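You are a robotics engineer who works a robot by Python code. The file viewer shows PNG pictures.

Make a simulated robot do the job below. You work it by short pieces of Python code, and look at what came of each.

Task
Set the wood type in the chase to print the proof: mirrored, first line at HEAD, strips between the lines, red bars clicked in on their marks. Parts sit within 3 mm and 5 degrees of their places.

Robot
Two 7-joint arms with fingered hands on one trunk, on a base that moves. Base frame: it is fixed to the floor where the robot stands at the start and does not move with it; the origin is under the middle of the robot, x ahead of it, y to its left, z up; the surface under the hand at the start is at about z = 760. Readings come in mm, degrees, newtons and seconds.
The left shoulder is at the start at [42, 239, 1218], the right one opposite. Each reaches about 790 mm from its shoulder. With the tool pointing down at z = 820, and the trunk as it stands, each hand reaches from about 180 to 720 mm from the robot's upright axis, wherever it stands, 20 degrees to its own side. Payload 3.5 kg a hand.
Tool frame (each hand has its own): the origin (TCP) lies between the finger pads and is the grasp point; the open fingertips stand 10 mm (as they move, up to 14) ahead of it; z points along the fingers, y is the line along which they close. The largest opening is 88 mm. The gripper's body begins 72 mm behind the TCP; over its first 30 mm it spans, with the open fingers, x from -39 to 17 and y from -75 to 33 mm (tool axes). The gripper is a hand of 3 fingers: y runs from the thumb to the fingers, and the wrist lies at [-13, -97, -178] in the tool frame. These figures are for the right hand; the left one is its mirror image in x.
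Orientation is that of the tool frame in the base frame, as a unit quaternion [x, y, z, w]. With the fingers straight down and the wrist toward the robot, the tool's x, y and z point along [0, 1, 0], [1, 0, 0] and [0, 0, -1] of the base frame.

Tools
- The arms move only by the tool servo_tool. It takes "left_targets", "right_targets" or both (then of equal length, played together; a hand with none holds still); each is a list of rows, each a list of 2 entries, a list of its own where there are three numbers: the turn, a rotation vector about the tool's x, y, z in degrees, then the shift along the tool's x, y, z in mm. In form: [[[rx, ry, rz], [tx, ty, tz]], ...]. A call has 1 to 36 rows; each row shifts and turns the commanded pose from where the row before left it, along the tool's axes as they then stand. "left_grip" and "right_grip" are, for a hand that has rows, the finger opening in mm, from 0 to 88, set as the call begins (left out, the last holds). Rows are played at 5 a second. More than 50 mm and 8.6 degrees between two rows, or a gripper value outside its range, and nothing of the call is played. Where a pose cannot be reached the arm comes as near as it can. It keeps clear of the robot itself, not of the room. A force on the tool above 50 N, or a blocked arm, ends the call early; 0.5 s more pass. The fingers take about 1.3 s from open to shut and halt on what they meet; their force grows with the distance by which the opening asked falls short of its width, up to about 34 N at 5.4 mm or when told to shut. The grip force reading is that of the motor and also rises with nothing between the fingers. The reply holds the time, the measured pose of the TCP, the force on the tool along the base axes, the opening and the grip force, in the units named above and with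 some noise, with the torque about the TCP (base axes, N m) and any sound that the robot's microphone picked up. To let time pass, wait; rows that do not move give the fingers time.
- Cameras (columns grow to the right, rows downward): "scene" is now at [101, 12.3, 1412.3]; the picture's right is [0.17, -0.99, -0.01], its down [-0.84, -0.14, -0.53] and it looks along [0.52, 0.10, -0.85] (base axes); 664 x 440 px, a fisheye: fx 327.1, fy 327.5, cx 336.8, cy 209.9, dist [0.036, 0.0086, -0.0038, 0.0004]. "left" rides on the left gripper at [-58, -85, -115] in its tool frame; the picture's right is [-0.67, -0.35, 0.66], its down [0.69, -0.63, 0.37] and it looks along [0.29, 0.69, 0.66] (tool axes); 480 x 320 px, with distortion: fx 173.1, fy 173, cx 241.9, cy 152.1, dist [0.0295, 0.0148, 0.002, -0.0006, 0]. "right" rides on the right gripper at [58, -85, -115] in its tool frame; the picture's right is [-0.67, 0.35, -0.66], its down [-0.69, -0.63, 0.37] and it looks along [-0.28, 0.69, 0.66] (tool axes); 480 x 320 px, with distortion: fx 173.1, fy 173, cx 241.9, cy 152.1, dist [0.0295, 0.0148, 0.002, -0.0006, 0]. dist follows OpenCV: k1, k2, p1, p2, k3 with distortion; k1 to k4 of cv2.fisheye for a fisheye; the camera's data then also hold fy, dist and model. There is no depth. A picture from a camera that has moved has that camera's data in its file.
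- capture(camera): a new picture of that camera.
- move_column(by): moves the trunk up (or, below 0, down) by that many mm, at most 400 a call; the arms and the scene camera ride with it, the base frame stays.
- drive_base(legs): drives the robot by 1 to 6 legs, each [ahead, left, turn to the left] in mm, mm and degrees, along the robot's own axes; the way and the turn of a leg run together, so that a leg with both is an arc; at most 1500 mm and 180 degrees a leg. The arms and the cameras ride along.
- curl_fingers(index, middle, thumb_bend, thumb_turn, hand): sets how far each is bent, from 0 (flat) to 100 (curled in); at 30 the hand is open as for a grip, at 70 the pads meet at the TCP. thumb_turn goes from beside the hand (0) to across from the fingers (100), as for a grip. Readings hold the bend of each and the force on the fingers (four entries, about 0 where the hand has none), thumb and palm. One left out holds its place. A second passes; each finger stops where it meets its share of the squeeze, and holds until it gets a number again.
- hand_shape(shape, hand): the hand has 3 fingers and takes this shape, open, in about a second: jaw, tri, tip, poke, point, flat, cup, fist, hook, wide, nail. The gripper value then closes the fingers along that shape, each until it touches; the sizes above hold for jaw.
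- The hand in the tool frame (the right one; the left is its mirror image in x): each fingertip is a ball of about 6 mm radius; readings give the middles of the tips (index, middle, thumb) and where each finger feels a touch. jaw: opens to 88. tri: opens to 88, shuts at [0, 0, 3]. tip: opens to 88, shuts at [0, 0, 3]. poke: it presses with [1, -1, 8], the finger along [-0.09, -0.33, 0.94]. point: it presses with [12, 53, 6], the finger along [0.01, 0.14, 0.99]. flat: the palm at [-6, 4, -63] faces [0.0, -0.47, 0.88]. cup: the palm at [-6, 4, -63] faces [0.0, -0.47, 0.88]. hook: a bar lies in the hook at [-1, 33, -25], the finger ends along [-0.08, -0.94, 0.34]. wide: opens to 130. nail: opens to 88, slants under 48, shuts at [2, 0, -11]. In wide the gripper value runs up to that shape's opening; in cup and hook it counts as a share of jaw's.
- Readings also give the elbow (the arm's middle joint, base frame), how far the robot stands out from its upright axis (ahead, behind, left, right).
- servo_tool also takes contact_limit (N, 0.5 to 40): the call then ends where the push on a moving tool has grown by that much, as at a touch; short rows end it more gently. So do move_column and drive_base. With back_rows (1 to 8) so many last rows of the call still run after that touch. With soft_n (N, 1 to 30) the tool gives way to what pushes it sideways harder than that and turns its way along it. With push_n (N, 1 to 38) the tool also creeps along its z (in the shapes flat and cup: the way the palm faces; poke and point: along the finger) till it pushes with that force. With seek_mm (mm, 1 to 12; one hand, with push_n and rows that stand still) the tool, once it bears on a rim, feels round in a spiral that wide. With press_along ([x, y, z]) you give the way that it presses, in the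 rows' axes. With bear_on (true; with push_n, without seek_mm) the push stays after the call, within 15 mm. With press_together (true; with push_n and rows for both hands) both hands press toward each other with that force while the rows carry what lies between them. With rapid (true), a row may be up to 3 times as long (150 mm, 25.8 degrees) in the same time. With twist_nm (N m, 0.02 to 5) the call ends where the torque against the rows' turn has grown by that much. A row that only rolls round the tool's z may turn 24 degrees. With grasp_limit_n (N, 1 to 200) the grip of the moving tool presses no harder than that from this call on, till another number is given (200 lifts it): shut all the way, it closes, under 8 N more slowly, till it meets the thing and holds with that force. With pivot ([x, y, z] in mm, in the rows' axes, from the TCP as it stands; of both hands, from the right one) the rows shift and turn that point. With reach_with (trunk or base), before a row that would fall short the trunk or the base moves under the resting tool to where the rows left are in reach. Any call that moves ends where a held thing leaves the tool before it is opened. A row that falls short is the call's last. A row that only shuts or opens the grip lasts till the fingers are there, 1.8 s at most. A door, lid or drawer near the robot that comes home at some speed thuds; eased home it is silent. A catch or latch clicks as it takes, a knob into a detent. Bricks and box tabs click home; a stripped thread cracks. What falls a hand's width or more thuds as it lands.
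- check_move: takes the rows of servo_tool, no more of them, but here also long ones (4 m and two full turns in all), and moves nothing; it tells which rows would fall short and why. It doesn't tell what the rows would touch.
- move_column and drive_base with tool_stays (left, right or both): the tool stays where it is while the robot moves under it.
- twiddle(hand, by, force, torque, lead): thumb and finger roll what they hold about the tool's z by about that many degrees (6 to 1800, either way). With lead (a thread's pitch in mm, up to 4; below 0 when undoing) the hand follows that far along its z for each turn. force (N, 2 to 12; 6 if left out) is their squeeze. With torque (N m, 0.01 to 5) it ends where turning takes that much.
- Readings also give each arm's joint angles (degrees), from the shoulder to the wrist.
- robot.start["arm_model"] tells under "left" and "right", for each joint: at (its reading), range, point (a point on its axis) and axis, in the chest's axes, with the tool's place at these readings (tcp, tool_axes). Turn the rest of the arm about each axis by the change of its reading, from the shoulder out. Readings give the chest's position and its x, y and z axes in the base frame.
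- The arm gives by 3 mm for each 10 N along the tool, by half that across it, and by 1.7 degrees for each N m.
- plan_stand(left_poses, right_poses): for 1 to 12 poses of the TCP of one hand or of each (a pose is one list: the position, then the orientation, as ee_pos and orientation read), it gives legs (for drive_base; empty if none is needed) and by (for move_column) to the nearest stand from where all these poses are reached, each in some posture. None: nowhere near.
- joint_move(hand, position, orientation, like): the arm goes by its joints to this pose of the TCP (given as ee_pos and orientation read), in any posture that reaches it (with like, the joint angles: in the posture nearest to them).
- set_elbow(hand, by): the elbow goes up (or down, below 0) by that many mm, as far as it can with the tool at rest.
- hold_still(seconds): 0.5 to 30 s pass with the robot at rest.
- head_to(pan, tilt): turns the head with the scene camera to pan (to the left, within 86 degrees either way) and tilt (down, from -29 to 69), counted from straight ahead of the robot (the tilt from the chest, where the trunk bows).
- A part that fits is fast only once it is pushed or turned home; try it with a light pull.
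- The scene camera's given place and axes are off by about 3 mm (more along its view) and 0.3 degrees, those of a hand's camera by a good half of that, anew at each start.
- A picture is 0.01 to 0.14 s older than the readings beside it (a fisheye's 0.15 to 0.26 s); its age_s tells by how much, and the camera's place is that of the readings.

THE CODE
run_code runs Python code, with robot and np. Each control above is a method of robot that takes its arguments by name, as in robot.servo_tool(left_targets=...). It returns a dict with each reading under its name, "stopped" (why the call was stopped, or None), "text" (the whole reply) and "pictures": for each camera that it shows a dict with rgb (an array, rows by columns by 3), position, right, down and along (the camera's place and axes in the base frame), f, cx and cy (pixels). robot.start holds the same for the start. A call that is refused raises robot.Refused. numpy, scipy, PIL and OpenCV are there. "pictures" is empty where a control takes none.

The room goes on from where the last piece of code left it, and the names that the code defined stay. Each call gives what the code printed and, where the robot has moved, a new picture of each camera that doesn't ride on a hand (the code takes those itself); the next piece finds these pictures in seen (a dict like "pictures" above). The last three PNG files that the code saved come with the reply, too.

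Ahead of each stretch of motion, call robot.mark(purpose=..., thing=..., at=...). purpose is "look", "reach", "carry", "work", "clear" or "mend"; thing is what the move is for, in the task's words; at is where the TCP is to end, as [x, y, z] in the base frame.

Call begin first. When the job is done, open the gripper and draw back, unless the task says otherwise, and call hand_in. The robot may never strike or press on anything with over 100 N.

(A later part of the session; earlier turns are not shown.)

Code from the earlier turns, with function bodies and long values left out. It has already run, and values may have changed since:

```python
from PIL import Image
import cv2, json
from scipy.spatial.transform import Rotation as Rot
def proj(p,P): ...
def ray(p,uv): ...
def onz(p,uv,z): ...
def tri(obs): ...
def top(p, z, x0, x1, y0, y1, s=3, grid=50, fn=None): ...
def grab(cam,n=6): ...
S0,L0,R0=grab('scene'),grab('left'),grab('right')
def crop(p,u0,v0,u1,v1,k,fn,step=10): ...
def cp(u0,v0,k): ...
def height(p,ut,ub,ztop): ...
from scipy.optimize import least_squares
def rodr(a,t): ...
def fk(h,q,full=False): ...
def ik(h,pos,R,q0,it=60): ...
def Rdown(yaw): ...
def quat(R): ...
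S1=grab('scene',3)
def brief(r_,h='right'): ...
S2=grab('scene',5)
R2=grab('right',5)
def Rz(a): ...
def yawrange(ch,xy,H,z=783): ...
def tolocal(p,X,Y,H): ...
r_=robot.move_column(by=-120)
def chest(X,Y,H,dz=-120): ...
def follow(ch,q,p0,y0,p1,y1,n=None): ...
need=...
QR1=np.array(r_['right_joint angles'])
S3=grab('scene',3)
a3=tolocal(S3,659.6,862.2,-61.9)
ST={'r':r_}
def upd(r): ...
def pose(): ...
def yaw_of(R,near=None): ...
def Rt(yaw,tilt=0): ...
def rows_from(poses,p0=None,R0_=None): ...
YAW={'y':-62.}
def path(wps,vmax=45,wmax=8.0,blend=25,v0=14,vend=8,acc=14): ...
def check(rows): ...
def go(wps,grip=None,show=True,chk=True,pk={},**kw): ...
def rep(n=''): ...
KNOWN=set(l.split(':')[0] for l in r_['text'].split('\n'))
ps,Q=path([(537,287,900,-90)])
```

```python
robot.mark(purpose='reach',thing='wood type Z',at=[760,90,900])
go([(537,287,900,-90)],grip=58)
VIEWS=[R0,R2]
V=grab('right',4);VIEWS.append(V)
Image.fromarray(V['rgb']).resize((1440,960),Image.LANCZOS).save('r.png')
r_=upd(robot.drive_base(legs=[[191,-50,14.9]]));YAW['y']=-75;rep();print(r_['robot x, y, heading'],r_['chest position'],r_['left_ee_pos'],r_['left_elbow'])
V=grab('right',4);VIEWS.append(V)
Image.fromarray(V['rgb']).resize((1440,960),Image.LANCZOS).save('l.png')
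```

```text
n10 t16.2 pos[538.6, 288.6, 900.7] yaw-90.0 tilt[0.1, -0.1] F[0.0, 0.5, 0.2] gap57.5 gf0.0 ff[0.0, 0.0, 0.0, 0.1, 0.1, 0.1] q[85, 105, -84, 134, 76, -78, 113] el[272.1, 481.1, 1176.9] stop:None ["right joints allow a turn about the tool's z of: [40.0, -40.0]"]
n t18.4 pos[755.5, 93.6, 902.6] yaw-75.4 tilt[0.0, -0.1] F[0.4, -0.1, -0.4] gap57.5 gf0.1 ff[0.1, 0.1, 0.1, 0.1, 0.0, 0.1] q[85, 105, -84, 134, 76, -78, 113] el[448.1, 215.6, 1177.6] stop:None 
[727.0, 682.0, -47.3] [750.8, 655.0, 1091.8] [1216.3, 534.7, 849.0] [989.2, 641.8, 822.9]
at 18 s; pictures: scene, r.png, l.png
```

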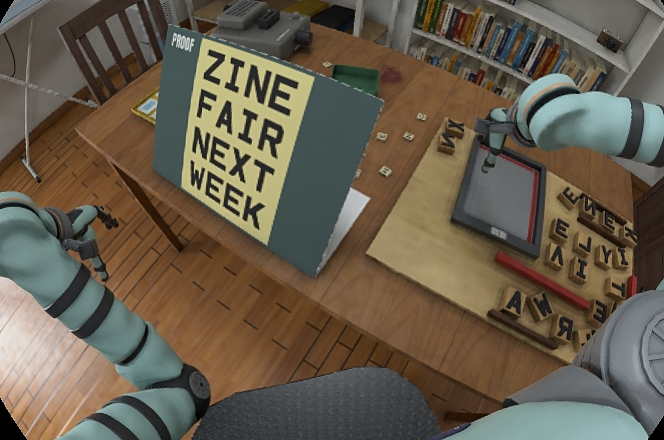

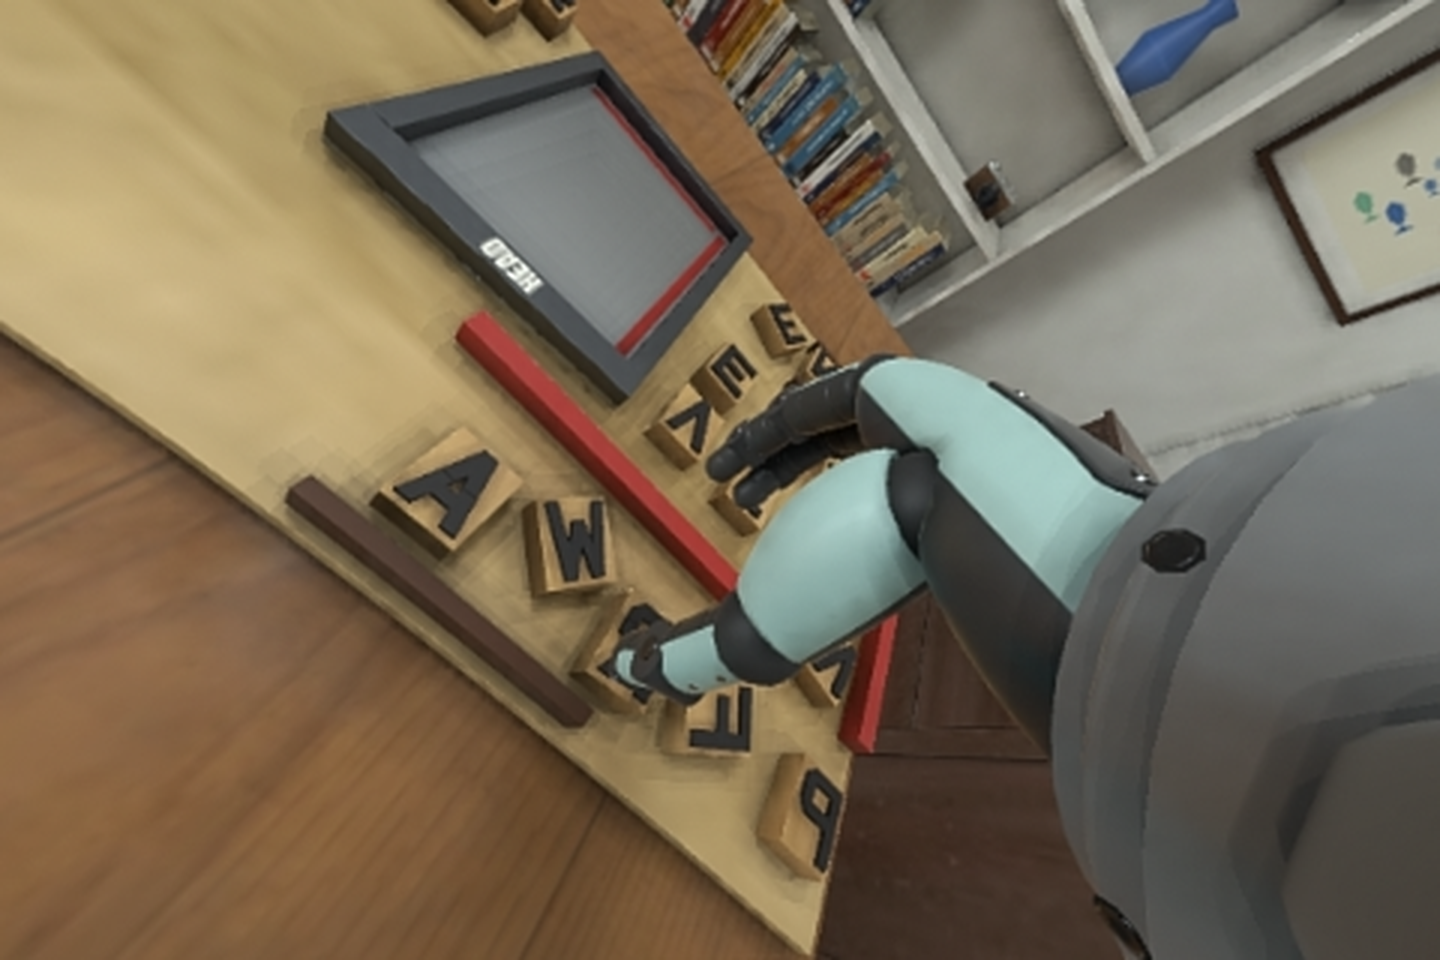

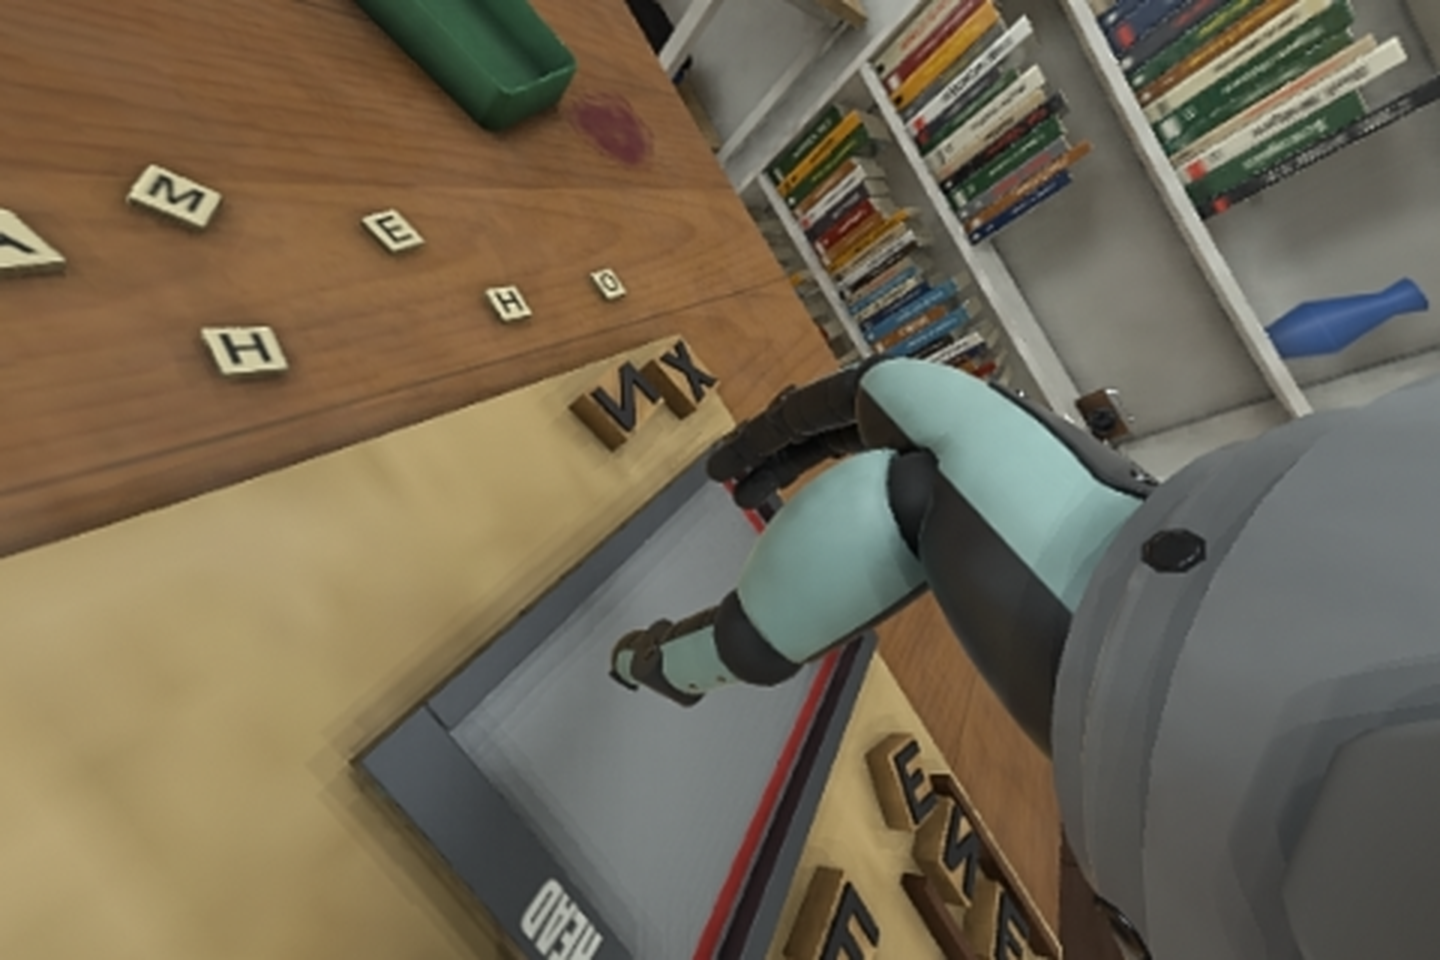

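```python
robot.mark(purpose='look',thing='the chase and the wood type',at=[756,94,903])
upd(robot.head_to(pan=-45,tilt=44))
S4=grab('scene',4)
top(VIEWS[2],789,330,660,170,330,s=4,grid=25,fn='r.png')
top(VIEWS[3],789,560,880,-120,190,s=4,grid=25,fn='l.png')
top(R0,789,360,570,-80,170,s=5,grid=25,fn='a.png')
```

```text
at 20 s; pictures: scene, r.png, l.png, a.png
```

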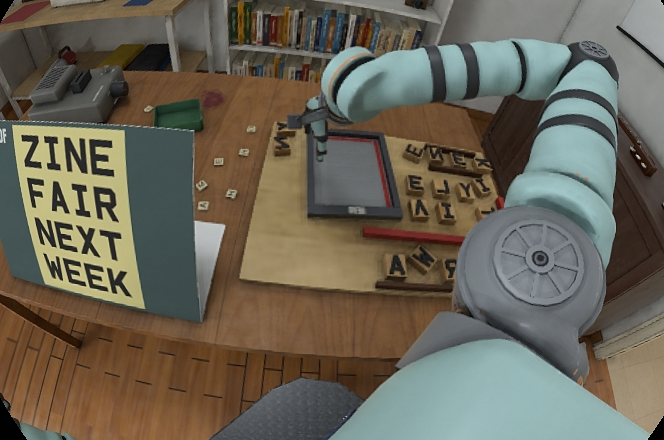

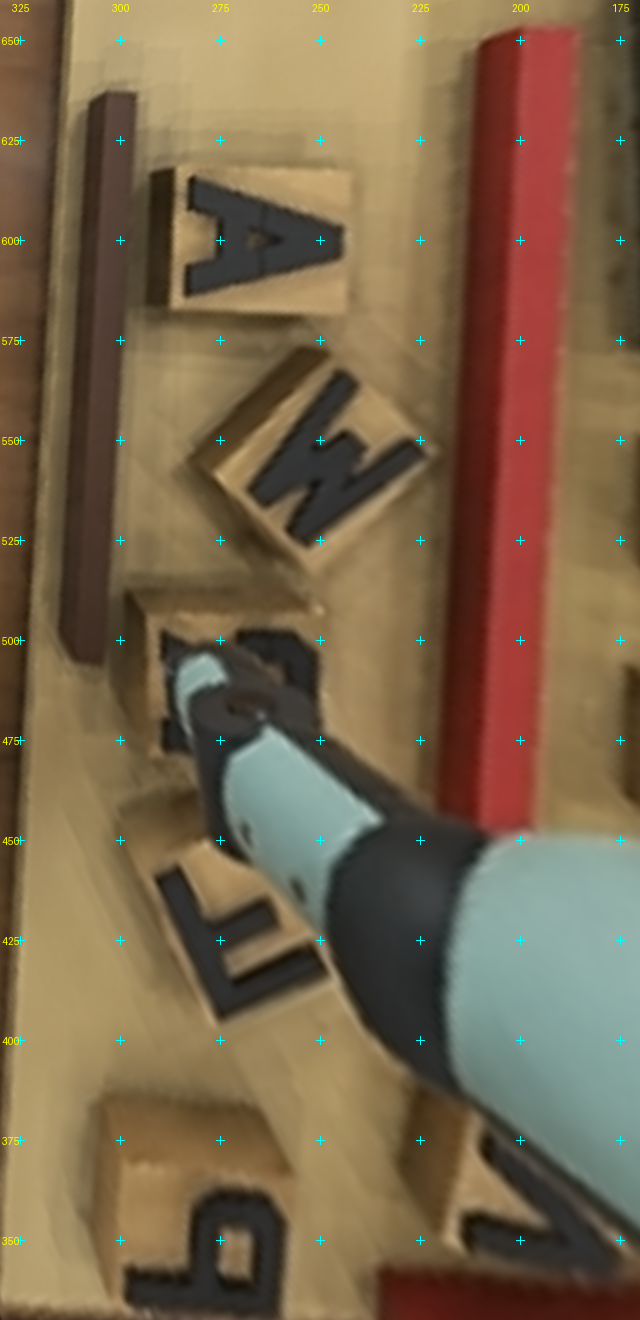

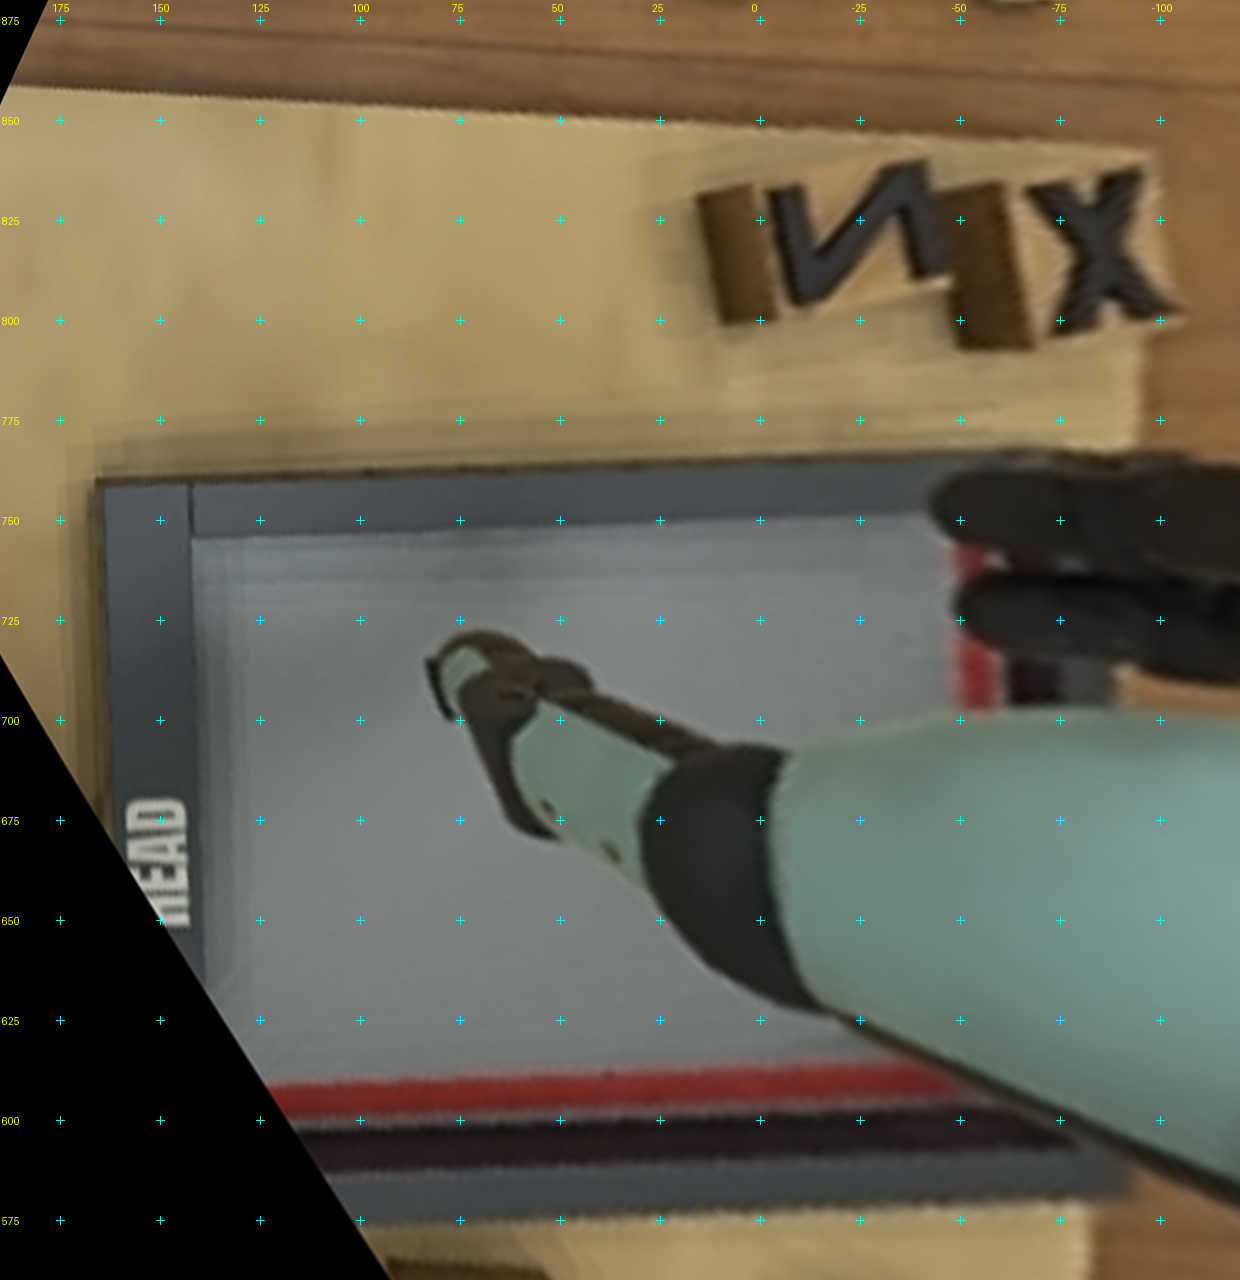

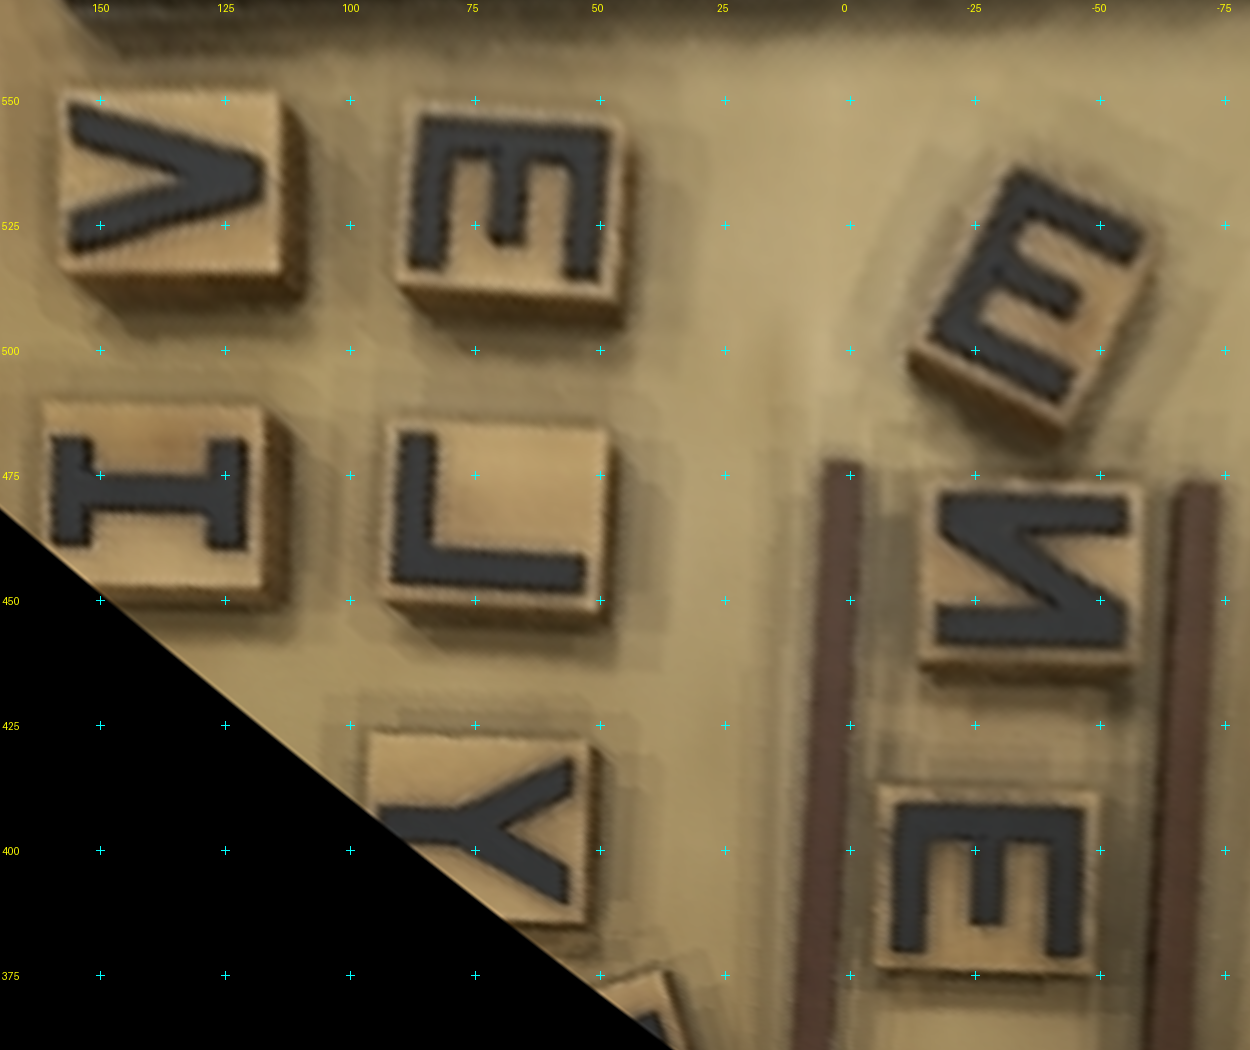

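```python
from scipy.ndimage import gaussian_filter, map_coordinates
from scipy.optimize import minimize
SC=5
def glyph(ch):
    im=np.zeros((60*SC*2,60*SC*2),np.uint8)
    def poly(P): cv2.fillPoly(im,[np.round((np.array([(-u,-v) for u,v in P])+30)*SC*2*16-8).astype(np.int32)],255,shift=4)   # mirrored; row = -v
    def box(u0,v0,u1,v1): poly([(u0,v0),(u1,v0),(u1,v1),(u0,v1)])
    def dia(u0,v0,u1,v1,w=8.2): poly([(u0-w/2,v0),(u0+w/2,v0),(u1+w/2,v1),(u1-w/2,v1)])
    s=7.4
    if ch in 'EFLNKRP': box(-15,-19,-15+s,19)
    if ch in 'EFZT': box(-15,19-s,15,19)
    if ch in 'EZL': box(-15,-19,15,-19+s)
    if ch in 'EF': box(-15,-s/2,8.5,s/2)
    if ch in 'IT': box(-s/2,-19,s/2,19)
    if ch=='I': box(-11.2,19-s,11.2,19);box(-11.2,-19,11.2,-19+s)
    if ch=='N': box(15-s,-19,15,19);dia(-10.5,19,10.5,-19,9)
    if ch=='Z': dia(10,12,-10,-12,10)
    if ch=='X': dia(-10.7,19,10.7,-19,8.6);dia(10.7,19,-10.7,-19,8.6)
    if ch=='A': dia(-11.1,-19,0,19,7.8);dia(11.1,-19,0,19,7.8);box(-8,-11,8,-3.6)
    if ch=='V': dia(-11.1,19,0,-19,7.8);dia(11.1,19,0,-19,7.8)
    if ch=='W': dia(-11.3,19,-6,-19,7.4);dia(11.3,19,6,-19,7.4);dia(-6,-19,0,7,7.5);dia(6,-19,0,7,7.5)
    if ch=='Y': dia(-10.7,19,0,-1,8.6);dia(10.7,19,0,-1,8.6);box(-s/2,-19,s/2,0)
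    if ch=='K': dia(10,19,-8,0,10);dia(10,-19,-8,0,10)
    if ch in 'RP': poly([(-15,19),(10,19),(15,14),(15,1.5),(10,-3.5),(-15,-3.5),(-15,3.9),(7.6,3.9),(7.6,11.6),(-15,11.6)])
    if ch=='R': dia(0,-3,10.7,-19,8.6)
    return cv2.resize(im,None,fx=.5,fy=.5,interpolation=cv2.INTER_AREA).astype(np.float32)/255
GL={c_:glyph(c_) for c_ in 'EFLNKRPZTIXAVWY'}
# name: x, y, direction of the letter's top
B={'Z':[822,-21,100],'X':[820,-81,8],'A':[603,267,-91],'W':[545,252,-48],'R':[492,273,-92],'F':[432,272,-155],'P':[350,284,-95],'E4':[410,212,-93],'N1':[363,199,77],'T':[362,138,180],'I1':[471,140,89],'I2':[355,55,105],'E1':[530,68,87],'E2':[511,-36,153],'N2':[456,-36,89],'E3':[394,-27,88],'K':[327,-26,88],'V':[534,136,90],'L':[468,71,-92],'Y':[404,74,-92]}
HM=np.zeros((320,480),np.uint8)
cv2.fillPoly(HM,[np.array([(232,150),(245,135),(288,114),(335,122),(385,150),(480,120),(480,320),(355,320),(345,255),(308,205),(270,228),(235,240),(205,256),(190,250),(198,212),(236,194),(243,175),(232,165)],np.int32)],1)
def dark(p):
    if 'D' not in p:
        f=p['rgb'].astype(np.float32); p['D']=(f[...,0]-f[...,2])*1.0+0.35*f[...,0]
    return p['D']
UU,VV=np.meshgrid(np.arange(-17.25,17.3,.5),np.arange(-21.25,21.3,.5))
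def bpts(x,y,a,z,U=UU,V=VV):
    t=np.array([np.cos(np.radians(a)),np.sin(np.radians(a))]);rr=np.array([t[1],-t[0]])
    return np.stack([x+U*rr[0]+V*t[0],y+U*rr[1]+V*t[1],np.full_like(U,z,dtype=float)],-1)
def fitblock(p,ch,x,y,a,z,mask=None,search=5,minvis=.8):
    uv=proj(p,bpts(x,y,a,z));H_,W_=p['rgb'].shape[:2]
    if np.isnan(uv).any(): return None
    ok=(uv[...,0]>1)&(uv[...,0]<W_-2)&(uv[...,1]>1)&(uv[...,1]<H_-2)
    if mask is not None: ok&=mask[np.clip(uv[...,1],0,H_-1).astype(int),np.clip(uv[...,0],0,W_-1).astype(int)]==0
    if ok.mean()<minvis: return None
    mmpx=.5/np.sqrt(abs(np.cross(uv[40,31]-uv[40,30],uv[41,30]-uv[40,30])))
    T=map_coordinates(gaussian_filter(GL[ch],SC*max(.5,.6*mmpx)),[(30-VV)*SC-.5,(30+UU)*SC-.5],order=1)[ok];T=T-T.mean();T/=np.linalg.norm(T)
    D=dark(p);U,V=UU[ok],VV[ok]
    def cost(v):
        w=proj(p,bpts(x+v[0],y+v[1],a+v[2],z,U,V));I=cv2.remap(D,w[None,:,0].astype(np.float32),w[None,:,1].astype(np.float32),cv2.INTER_CUBIC,borderMode=cv2.BORDER_REPLICATE)[0]
        I=I-I.mean();return (I@T)/(np.linalg.norm(I)+1e-6)
    g=np.arange(-search,search+.1,2.5)
    v0=min([(i,j,0.) for i in g for j in g],key=cost)
    o=minimize(cost,v0,method='Nelder-Mead',options=dict(initial_simplex=np.array(v0)+np.vstack([np.zeros(3),np.diag([1,1,2.])]),xatol=.03,fatol=1e-5))
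    return dict(x=x+o.x[0],y=y+o.x[1],a=a+o.x[2],s=-o.fun,mmpx=mmpx,vis=ok.mean(),uv=proj(p,[x+o.x[0],y+o.x[1],z]))
import warnings;warnings.filterwarnings('ignore')
CAMS={'R0':R0,'R2':R2,'V1':VIEWS[2],'V2':VIEWS[3],'L0':L0,'S0':S0,'S1':S1,'S2':S2,'S4':S4}
OBS={}
for vn,p in CAMS.items():
    m=HM if vn[0] in 'RV' else (HM[:,::-1] if vn[0]=='L' else None);o=[]
    for n,(x,y,a) in B.items():
        f=fitblock(p,n[0],x,y,a,789,m,search=7.5)
        if f and f['s']>.7: OBS[vn,n]=f;o.append(f"{n}({f['x']:.1f},{f['y']:.1f},{f['a']:.1f}|{f['s']:.2f})")
    print(vn,' '.join(o))
```

```text
R0 Z(826.9,-19.6,103.4|0.96) X(822.5,-79.5,10.7|0.96) A(604.8,269.7,-92.5|0.92) I1(471.2,140.1,88.8|0.96) E1(530.2,68.3,85.9|0.97) E2(512.7,-37.5,152.8|0.97) N2(455.7,-36.5,88.0|0.94) E3(393.8,-27.5,88.5|0.95) V(534.0,136.8,89.4|0.96) L(467.3,71.7,-93.1|0.96) Y(404.5,75.5,-92.5|0.95)
R2 A(601.8,264.8,-93.1|0.96) W(546.3,248.3,-45.1|0.90) I1(469.0,135.7,87.9|0.93) I2(350.3,50.0,106.7|0.90) E1(527.8,64.1,86.4|0.87) E2(510.3,-40.8,154.7|0.90) N2(454.1,-39.3,86.7|0.81) E3(392.0,-30.6,88.4|0.77) V(531.4,132.3,88.6|0.94) L(465.1,67.3,-92.8|0.94) Y(402.9,71.9,-93.5|0.94)
V1 A(600.0,264.3,-92.4|0.95) W(544.1,247.6,-45.1|0.93) P(347.7,278.7,-94.8|0.90) E1(525.3,62.4,86.2|0.89) E2(508.2,-43.2,154.0|0.94) V(529.2,131.4,89.1|0.96)
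V2 Z(821.5,-23.9,101.5|0.90) X(817.1,-84.4,10.7|0.93) E2(508.4,-40.6,151.9|0.92) N2(451.7,-39.4,86.4|0.83)
L0 Z(824.9,-20.8,101.1|0.93) X(820.7,-81.1,10.9|0.90) A(603.0,270.0,-92.6|0.94) W(547.1,253.2,-45.2|0.92) R(490.7,276.3,-91.0|0.93) F(431.3,275.6,-155.9|0.92) P(350.3,284.8,-96.2|0.91) E4(409.6,212.2,-93.7|0.93) N1(361.9,198.9,75.5|0.92) I1(468.8,140.2,88.4|0.95) E1(527.9,67.8,85.1|0.94) E2(510.0,-38.3,152.7|0.94) V(531.8,136.5,89.6|0.94) L(464.8,71.5,-93.1|0.94)
S0 A(611.3,276.4,-92.0|0.94) W(554.6,259.2,-45.5|0.92) R(497.3,282.0,-91.7|0.93) F(437.1,281.3,-155.0|0.94) E4(415.5,217.0,-92.7|0.95) N1(367.4,203.3,75.3|0.94) T(367.9,141.1,181.2|0.96) I1(475.4,144.2,89.0|0.96) I2(354.3,56.2,108.7|0.96) E1(535.7,71.4,85.8|0.92) E2(517.4,-35.8,153.2|0.95) N2(459.8,-34.5,87.5|0.93) E3(397.2,-25.8,87.4|0.95) V(539.2,141.2,88.1|0.94) L(471.4,75.2,-93.3|0.94) Y(407.8,78.6,-92.5|0.96)
S1 Z(831.9,-19.7,103.0|0.96) A(607.6,273.5,-93.4|0.94) W(551.1,256.2,-44.6|0.92) R(494.5,279.2,-91.1|0.95) F(434.3,278.1,-153.3|0.78) E4(413.0,214.1,-92.8|0.96) N1(365.0,200.2,75.7|0.95) T(365.5,138.3,181.1|0.97) I1(472.7,141.4,88.6|0.96) I2(352.0,53.5,108.0|0.97) E1(532.5,68.7,85.9|0.94) E2(514.6,-38.4,152.7|0.95) N2(457.0,-37.4,88.2|0.92) E3(394.9,-28.4,88.5|0.96) V(536.1,138.5,89.6|0.93) L(468.5,72.3,-92.7|0.94) Y(405.4,76.1,-92.3|0.96)
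S2 A(602.7,257.3,-92.8|0.97) W(546.6,239.8,-45.9|0.93) R(489.6,262.8,-91.1|0.93) F(429.5,262.4,-155.6|0.93) P(348.1,271.6,-95.8|0.94) N1(360.4,185.4,75.8|0.93) I1(467.8,124.9,88.6|0.94) I2(347.2,38.0,107.9|0.90) N2(452.2,-55.3,87.4|0.89) V(531.2,122.0,89.0|0.95) L(464.2,55.6,-93.6|0.94) Y(400.7,60.3,-92.7|0.95)
S4 A(599.8,260.1,-92.3|0.96) W(543.3,242.7,-44.9|0.93) R(486.8,265.9,-91.1|0.77) I1(464.5,127.6,88.8|0.94) I2(343.6,39.7,108.2|0.94) E2(507.0,-52.9,152.7|0.91) N2(448.9,-51.1,87.3|0.86) V(527.9,124.0,89.1|0.94) L(460.4,57.9,-92.4|0.94) Y(397.1,61.9,-92.5|0.95)
at 20 s; pictures: none, as the robot has not moved
```

```python
def corr(p,c6):
    q=dict(p);M=np.stack([p['right'],p['down'],p['along']],1)
    M=Rot.from_matrix(M).as_matrix()
    q['position']=p['position']+M@c6[:3]
    M=M@Rot.from_rotvec(np.radians(c6[3:6])).as_matrix()
    q['right'],q['down'],q['along']=M.T
    return q
def kind(vn): return {'R':0,'V':0,'L':1,'S':2}[vn[0]]
def ba(extra=None,verbose=True):
    names=sorted({n for _,n in OBS});vs=sorted({v for v,_ in OBS})
    x0=np.r_[789.,np.zeros(18),np.zeros(6*len(vs)),np.array([B[n][:2] for n in names],float).ravel()]
    def unpack(x): return x[0],x[1:19].reshape(3,6),x[19:19+6*len(vs)].reshape(-1,6),x[19+6*len(vs):].reshape(-1,2)
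    def res(x):
        z,C,Pv,P=unpack(x);out=[]
        for i,v in enumerate(vs):
            q=corr(CAMS[v],C[kind(v)]+Pv[i]);ns=[n for n in names if (v,n) in OBS]
            uv=proj(q,np.array([list(P[names.index(n)])+[z] for n in ns]))
            out.append(((uv-np.array([OBS[v,n]['uv'] for n in ns]))/np.array([max(.2,.25/OBS[v,n]['mmpx']) for n in ns])[:,None]).ravel())
        pr=np.array([[1.5]*3+[.17]*3]*2+[[2.5,2.5,4]+[.3]*3])
        return np.concatenate(out+[(C/pr).ravel(),(Pv/np.array([.35]*3+[.05]*3)).ravel()])
    o=least_squares(res,x0,loss='soft_l1');z,C,Pv,P=unpack(o.x)
    sd=np.sqrt(np.diag(np.linalg.inv(o.jac.T@o.jac)))
    if verbose:
        print('z',z.round(2),'+-',sd[0].round(2),'rms',np.sqrt(np.mean(o.fun**2)).round(2));print(C.round(2));print(sd[1:7].round(2));print({v:Pv[i].round(2).tolist() for i,v in enumerate(vs)})
    return z,C,dict(zip(names,P)),dict(zip(vs,Pv))
ZG,CC,PB,PV=ba()
for n in PB:
    aa=[OBS[k]['a'] for k in OBS if k[1]==n]
    B[n]=[round(PB[n][0],1),round(PB[n][1],1),round(np.median(aa),1)]
print({k:np.array(v).tolist() for k,v in B.items()})
```

```text
z 792.46 +- 1.5 rms 0.42
[[ 0.33  0.58 -2.8  -0.06  0.02 -0.11]
 [ 1.36 -1.24 -0.64 -0.04  0.01 -0.11]
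 [ 0.88  4.45  6.89 -0.12  0.2  -0.  ]]
[1.   0.8  1.04 0.07 0.07 0.07]
{'L0': [0.06, -0.05, -0.03, -0.0, 0.0, -0.01], 'R0': [-0.02, 0.39, -0.11, -0.03, -0.02, -0.01], 'R2': [0.11, 0.14, -0.07, -0.03, 0.02, -0.01], 'S0': [-0.05, -0.1, 0.0, 0.02, -0.01, 0.0], 'S1': [0.01, -0.1, 0.2, 0.05, -0.01, 0.0], 'S2': [0.06, 0.1, -0.03, -0.05, 0.02, -0.0], 'S4': [-0.01, 0.15, -0.12, -0.02, 0.01, -0.0], 'V1': [-0.16, -0.25, 0.09, 0.03, -0.01, 0.03], 'V2': [0.08, -0.18, 0.02, 0.02, 0.01, -0.03]}
{'Z': [820.7, -20.4, 102.2], 'X': [816.5, -80.1, 10.7], 'A': [600.2, 267.3, -92.5], 'W': [544.8, 250.6, -45.1], 'R': [489.1, 273.2, -91.1], 'F': [430.0, 272.5, -155.3], 'P': [349.9, 281.5, -95.8], 'E4': [408.8, 209.7, -92.8], 'N1': [361.6, 196.4, 75.6], 'T': [362.1, 135.5, 181.1], 'I1': [467.5, 138.4, 88.6], 'I2': [348.8, 52.3, 108.0], 'E1': [526.2, 66.9, 85.9], 'E2': [508.7, -38.2, 152.8], 'N2': [452.1, -37.1, 87.4], 'E3': [390.7, -28.2, 88.4], 'K': [327, -26, 88], 'V': [529.9, 135.1, 89.1], 'L': [463.7, 70.5, -93.1], 'Y': [401.2, 74.2, -92.5]}
at 20 s; pictures: none, as the robot has not moved
```

```python
print(ST['r']['right_fingertips'])
robot.mark(purpose='reach',thing='wood type Z',at=[820.7,-20.4,788])
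go([(820.7,-20.4,840,-77.8),(820.7,-20.4,815,-77.8)],grip=51)
print(ST['r']['right_fingertips'])
def look(name,n=4):
    v=grab('right',n);CAMS[name]=v;return corr(v,CC[0])
def fitall(vn,names=None,z=None,minvis=.8,add=True,search=2.5,smin=.8):
    raw=CAMS[vn];q=corr(raw,CC[kind(vn)]);m=HM if vn[0] in 'RV' else None;o=[];res={}
    for n in names or list(B):
        x,y,a=B[n];f=fitblock(q,n[0],x,y,a,z or ZG,m,search=search,minvis=minvis)
        if f and f['s']>smin:
            res[n]=f
            if add: OBS[vn,n]=f
            o.append(f"{n}({f['x']-x:+.1f},{f['y']-y:+.1f},{f['a']-a:+.1f}|{f['s']:.2f})")
    print(vn,' '.join(o));return res
q=look('V3');fitall('V3',minvis=.6)
def overlay(q,fn,k=3,segs=(),pts=(),box=None):
    im=cv2.resize(q['rgb'],None,fx=k,fy=k,interpolation=cv2.INTER_CUBIC)
    for P in segs:
        P=np.array(P,float);P=np.concatenate([np.linspace(P[i],P[i+1],8) for i in range(len(P)-1)])
        uv=proj(q,P)
        if np.isnan(uv).any() or abs(uv).max()>3000: continue
        cv2.polylines(im,[np.round(((uv+.5)*k-.5)*16).astype(np.int32)],False,(0,255,0),1,cv2.LINE_AA,4)
    for P in pts:
        uv=proj(q,P);rr=6*q['f']/((np.array(P)-q['position'])@q['along'])
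        cv2.circle(im,tuple(np.round(((uv+.5)*k-.5)*16).astype(int).tolist()),int(rr*k*16),(255,0,255),1,cv2.LINE_AA,4)
    if box: im=im[box[1]*k:box[3]*k,box[0]*k:box[2]*k]
    Image.fromarray(im).save(fn)
def outline(x,y,a,z,w=18,h=22): return bpts(x,y,a,z,np.array([-w,w,w,-w,-w.__pos__()]),np.array([-h,-h,h,h,-h]))
def tips():
    p_,R_=pose();return p_+np.array(ST['r']['right_fingertips'])@R_.T
overlay(q,'r.png',k=7,segs=[outline(*B[n],ZG-1) for n in 'ZX'],pts=tips(),box=(140,90,330,260))
s_=grab('scene',3);crop(s_,240,70,340,170,10,'a.png')
```

```text
[[5.4, 34.8, 2.4], [-8.6, 35.3, 3.1], [-0.1, -35.3, 2.9]]
n7 t21.7 pos[819.6, -20.4, 814.1] yaw-77.7 tilt[0.0, -0.2] F[0.6, 0.6, 0.4] gap50.5 gf0.0 ff[0.0, 0.1, 0.0, 0.1, 0.1, 0.1] q[79, 82, -86, 99, 68, -65, 104] el[539.0, 162.5, 1112.4] stop:None ["right joints allow a turn about the tool's z of: [70.0, -30.0]"]
[[5.2, 31.1, 3.3], [-9.0, 31.2, 3.5], [0.3, -31.4, 2.9]]
V3 Z(-0.4,-0.9,-0.4|0.85)
at 22 s; pictures: scene, r.png, a.png
```

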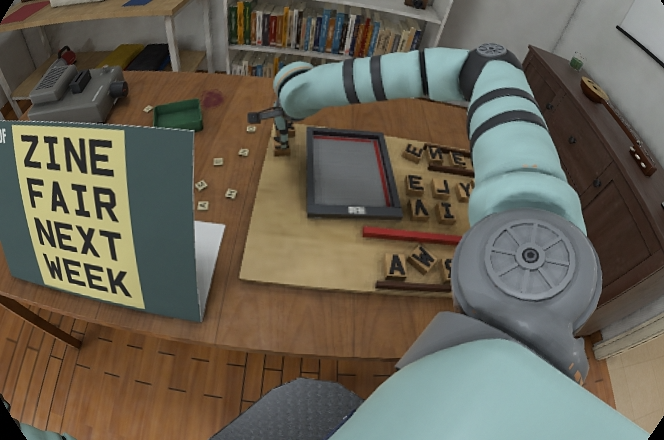

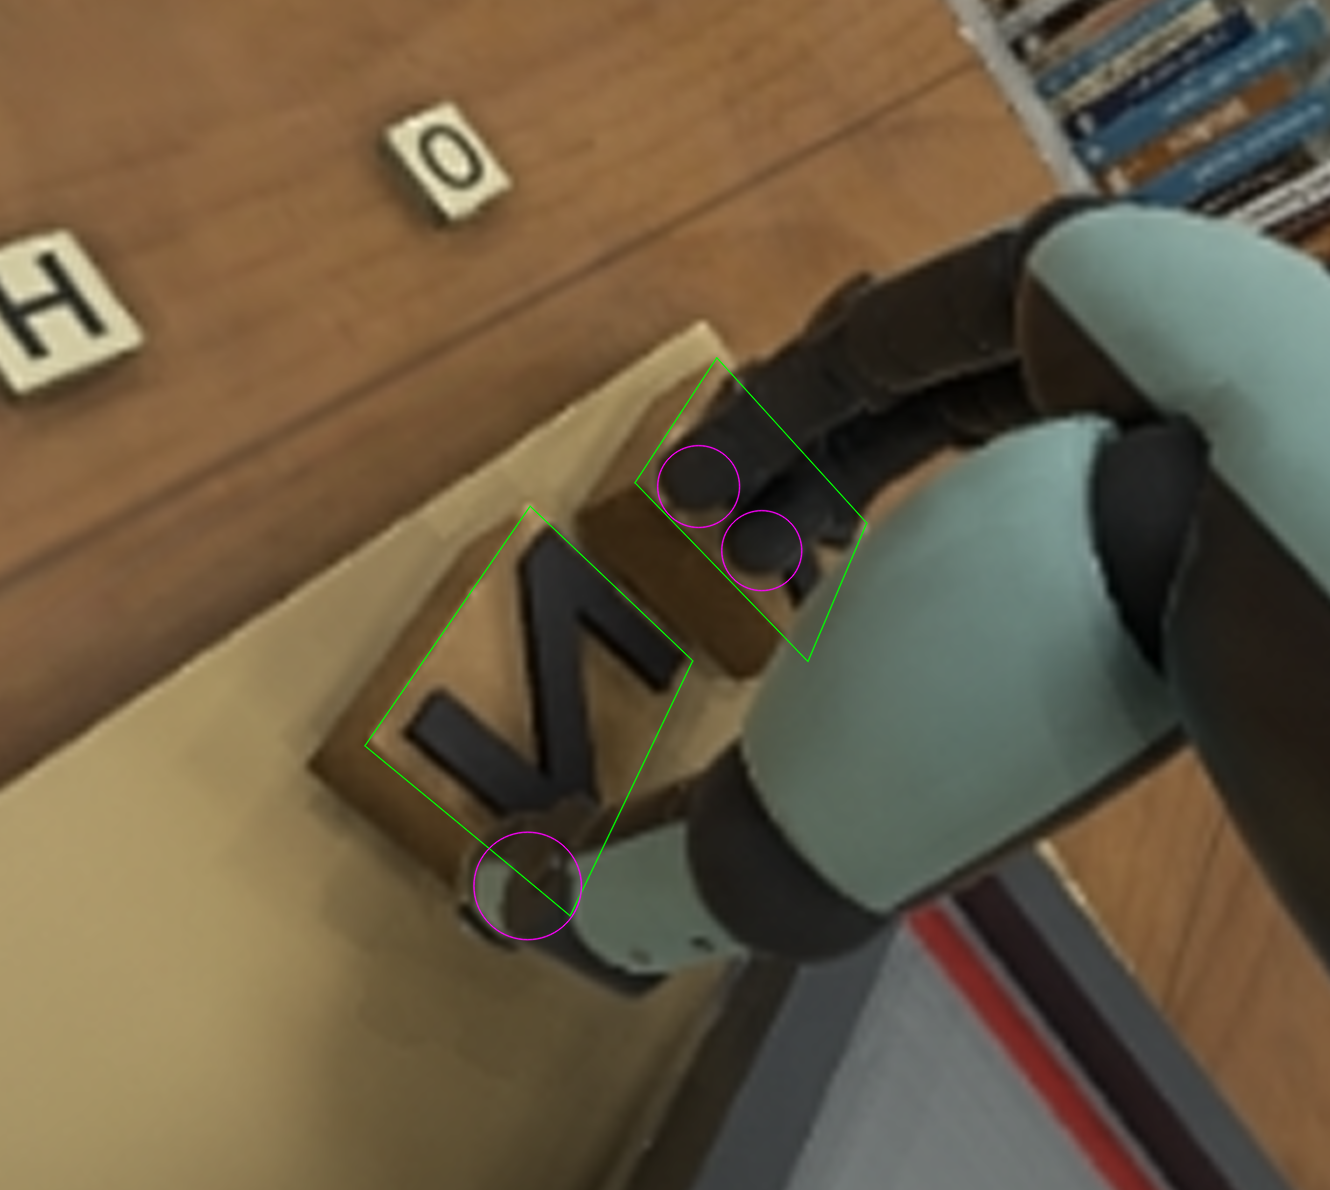

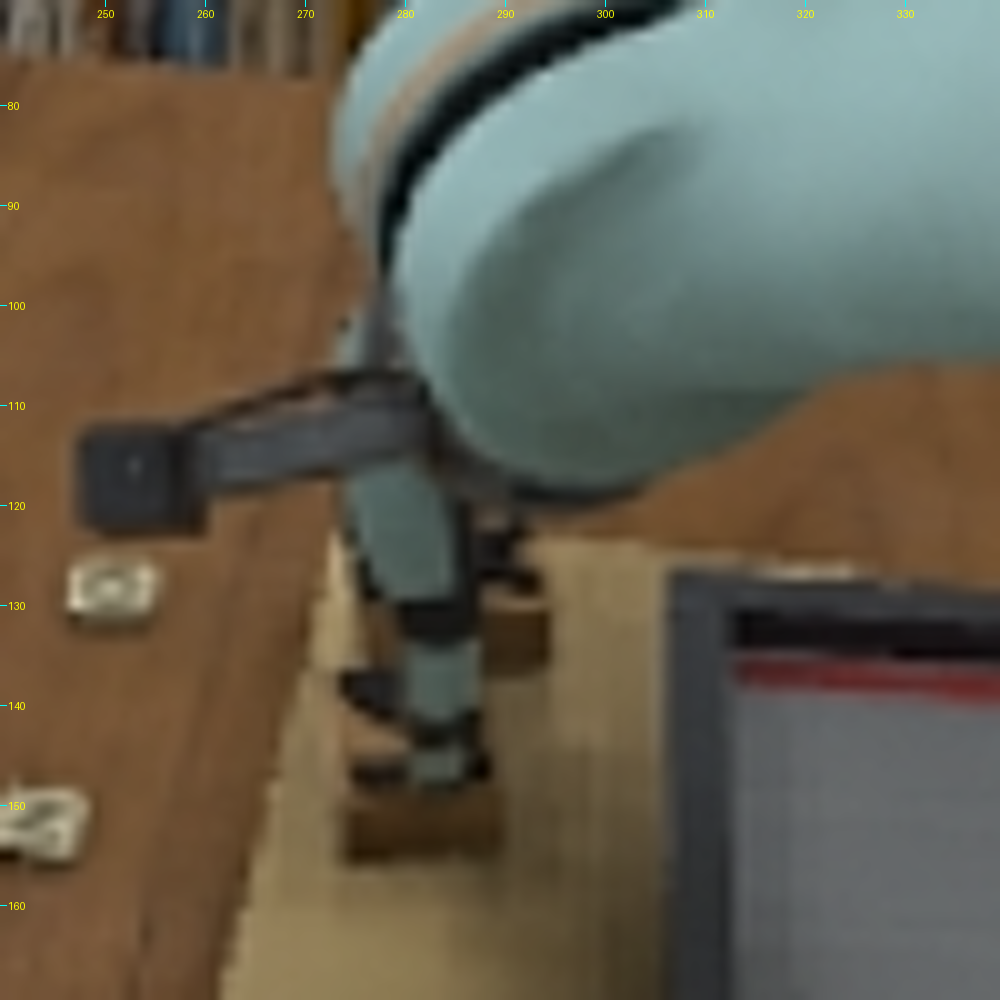

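```python
r_=go([(820.6,-20.8,805,-77.9),(820.6,-20.8,778,-77.9)],pk=dict(vmax=4,v0=4,vend=2,acc=1,blend=3),contact_limit=2.5)
print(r_['text'])
print(tips())
q=look('V4');fitall('V4',minvis=.5,add=False)
overlay(q,'r.png',k=7,segs=[outline(*B[n],ZG-1) for n in 'ZX'],pts=tips(),box=(140,90,330,260))
```

```text
n10 t23.7 pos[823.0, -20.0, 796.1] yaw-77.7 tilt[-0.3, 0.3] F[-0.6, 1.1, 0.9] gap50.8 gf0.0 ff[0.0, 0.8, 0.1, 0.0, 0.0, 0.1] q[76, 80, -85, 97, 65, -63, 105] el[541.8, 162.3, 1105.2] stop:stopped in row 7 (right hand): the force on the tool changed by as much as was asked; the commanded pose now lies on the row's line, as far along as the tool got ['right_touch: [-, [-9.0, 39.0, 2.5], -]', "right joints allow a turn about the tool's z of: [70.0, -30.0]", "stopped in row 7 (right hand): the force on the tool changed by as much as was asked; the commanded pose now lies on the row's line, as far along as the tool got"]
time: 23.7
left_ee_pos: [1216.8, 535.4, 848.1]
left_orientation: [0.93, 0.363, -0.022, -0.057]
left_ft_force: [-0.7, 0.7, 0.8]
left_torque: [-0.03, 0.01, 0.03]
left_finger_gap: 88.0
left_grasp_force: 0.0
left_shape: jaw
left_bend: [30.0, 30.0, 30.0, 97.0]
left_finger forces: [0.0, 0.0, 0.0, 0.0, 0.0, 0.0]
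left_fingertips: [[-5.2, 48.1, 2.7], [9.3, 49.7, 2.5], [-0.1, -49.9, 0.8]]
left_joint angles: [35.3, -13.0, 26.1, 134.0, 61.3, -164.4, 49.4]
left_elbow: [988.2, 640.6, 819.0]
right_ee_pos: [823.0, -20.0, 796.1]
right_orientation: [0.994, 0.107, 0.003, 0.002]
right_ft_force: [-0.6, 1.1, 0.9]
right_torque: [-0.04, -0.02, 0.02]
right_finger_gap: 50.8
right_grasp_force: 0.0
right_shape: jaw
right_bend: [47.0, 47.0, 47.0, 100.0]
right_finger forces: [0.0, 0.8, 0.1, 0.0, 0.0, 0.1]
right_fingertips: [[5.2, 31.1, 3.3], [-9.0, 31.2, 3.5], [0.3, -31.4, 2.9]]
right_touch: [-, [-9.0, 39.0, 2.5], -]
right_joint angles: [76.3, 79.7, -85.4, 97.1, 65.0, -63.2, 104.7]
right_elbow: [541.8, 162.3, 1105.2]
right joints allow a turn about the tool's z of: [70.0, -30.0]
trunk travel left (down, up): [-173.0, 281.0]
robot x, y, heading: [726.9, 682.1, -47.3]
stands out: [630.0, 265.0, 330.0, 563.0]
chest position: [751.2, 654.3, 1092.6]
chest axes: [[0.6624, -0.7189, -0.2107], [0.7355, 0.6775, 0.001], [0.142, -0.1556, 0.9776]]
head pan, tilt: [-45.1, 44.1]
stopped in row 7 (right hand): the force on the tool changed by as much as was asked; the commanded pose now lies on the row's line, as far along as the tool got
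[[834.72029799 -49.29153215 792.97257943]
 [820.86842875 -52.41216231 792.69439599]
 [816.62940776  10.73456735 793.05665904]]
V4 Z(-0.0,-0.6,-0.8|0.84)
at 24 s; pictures: scene, r.png
```

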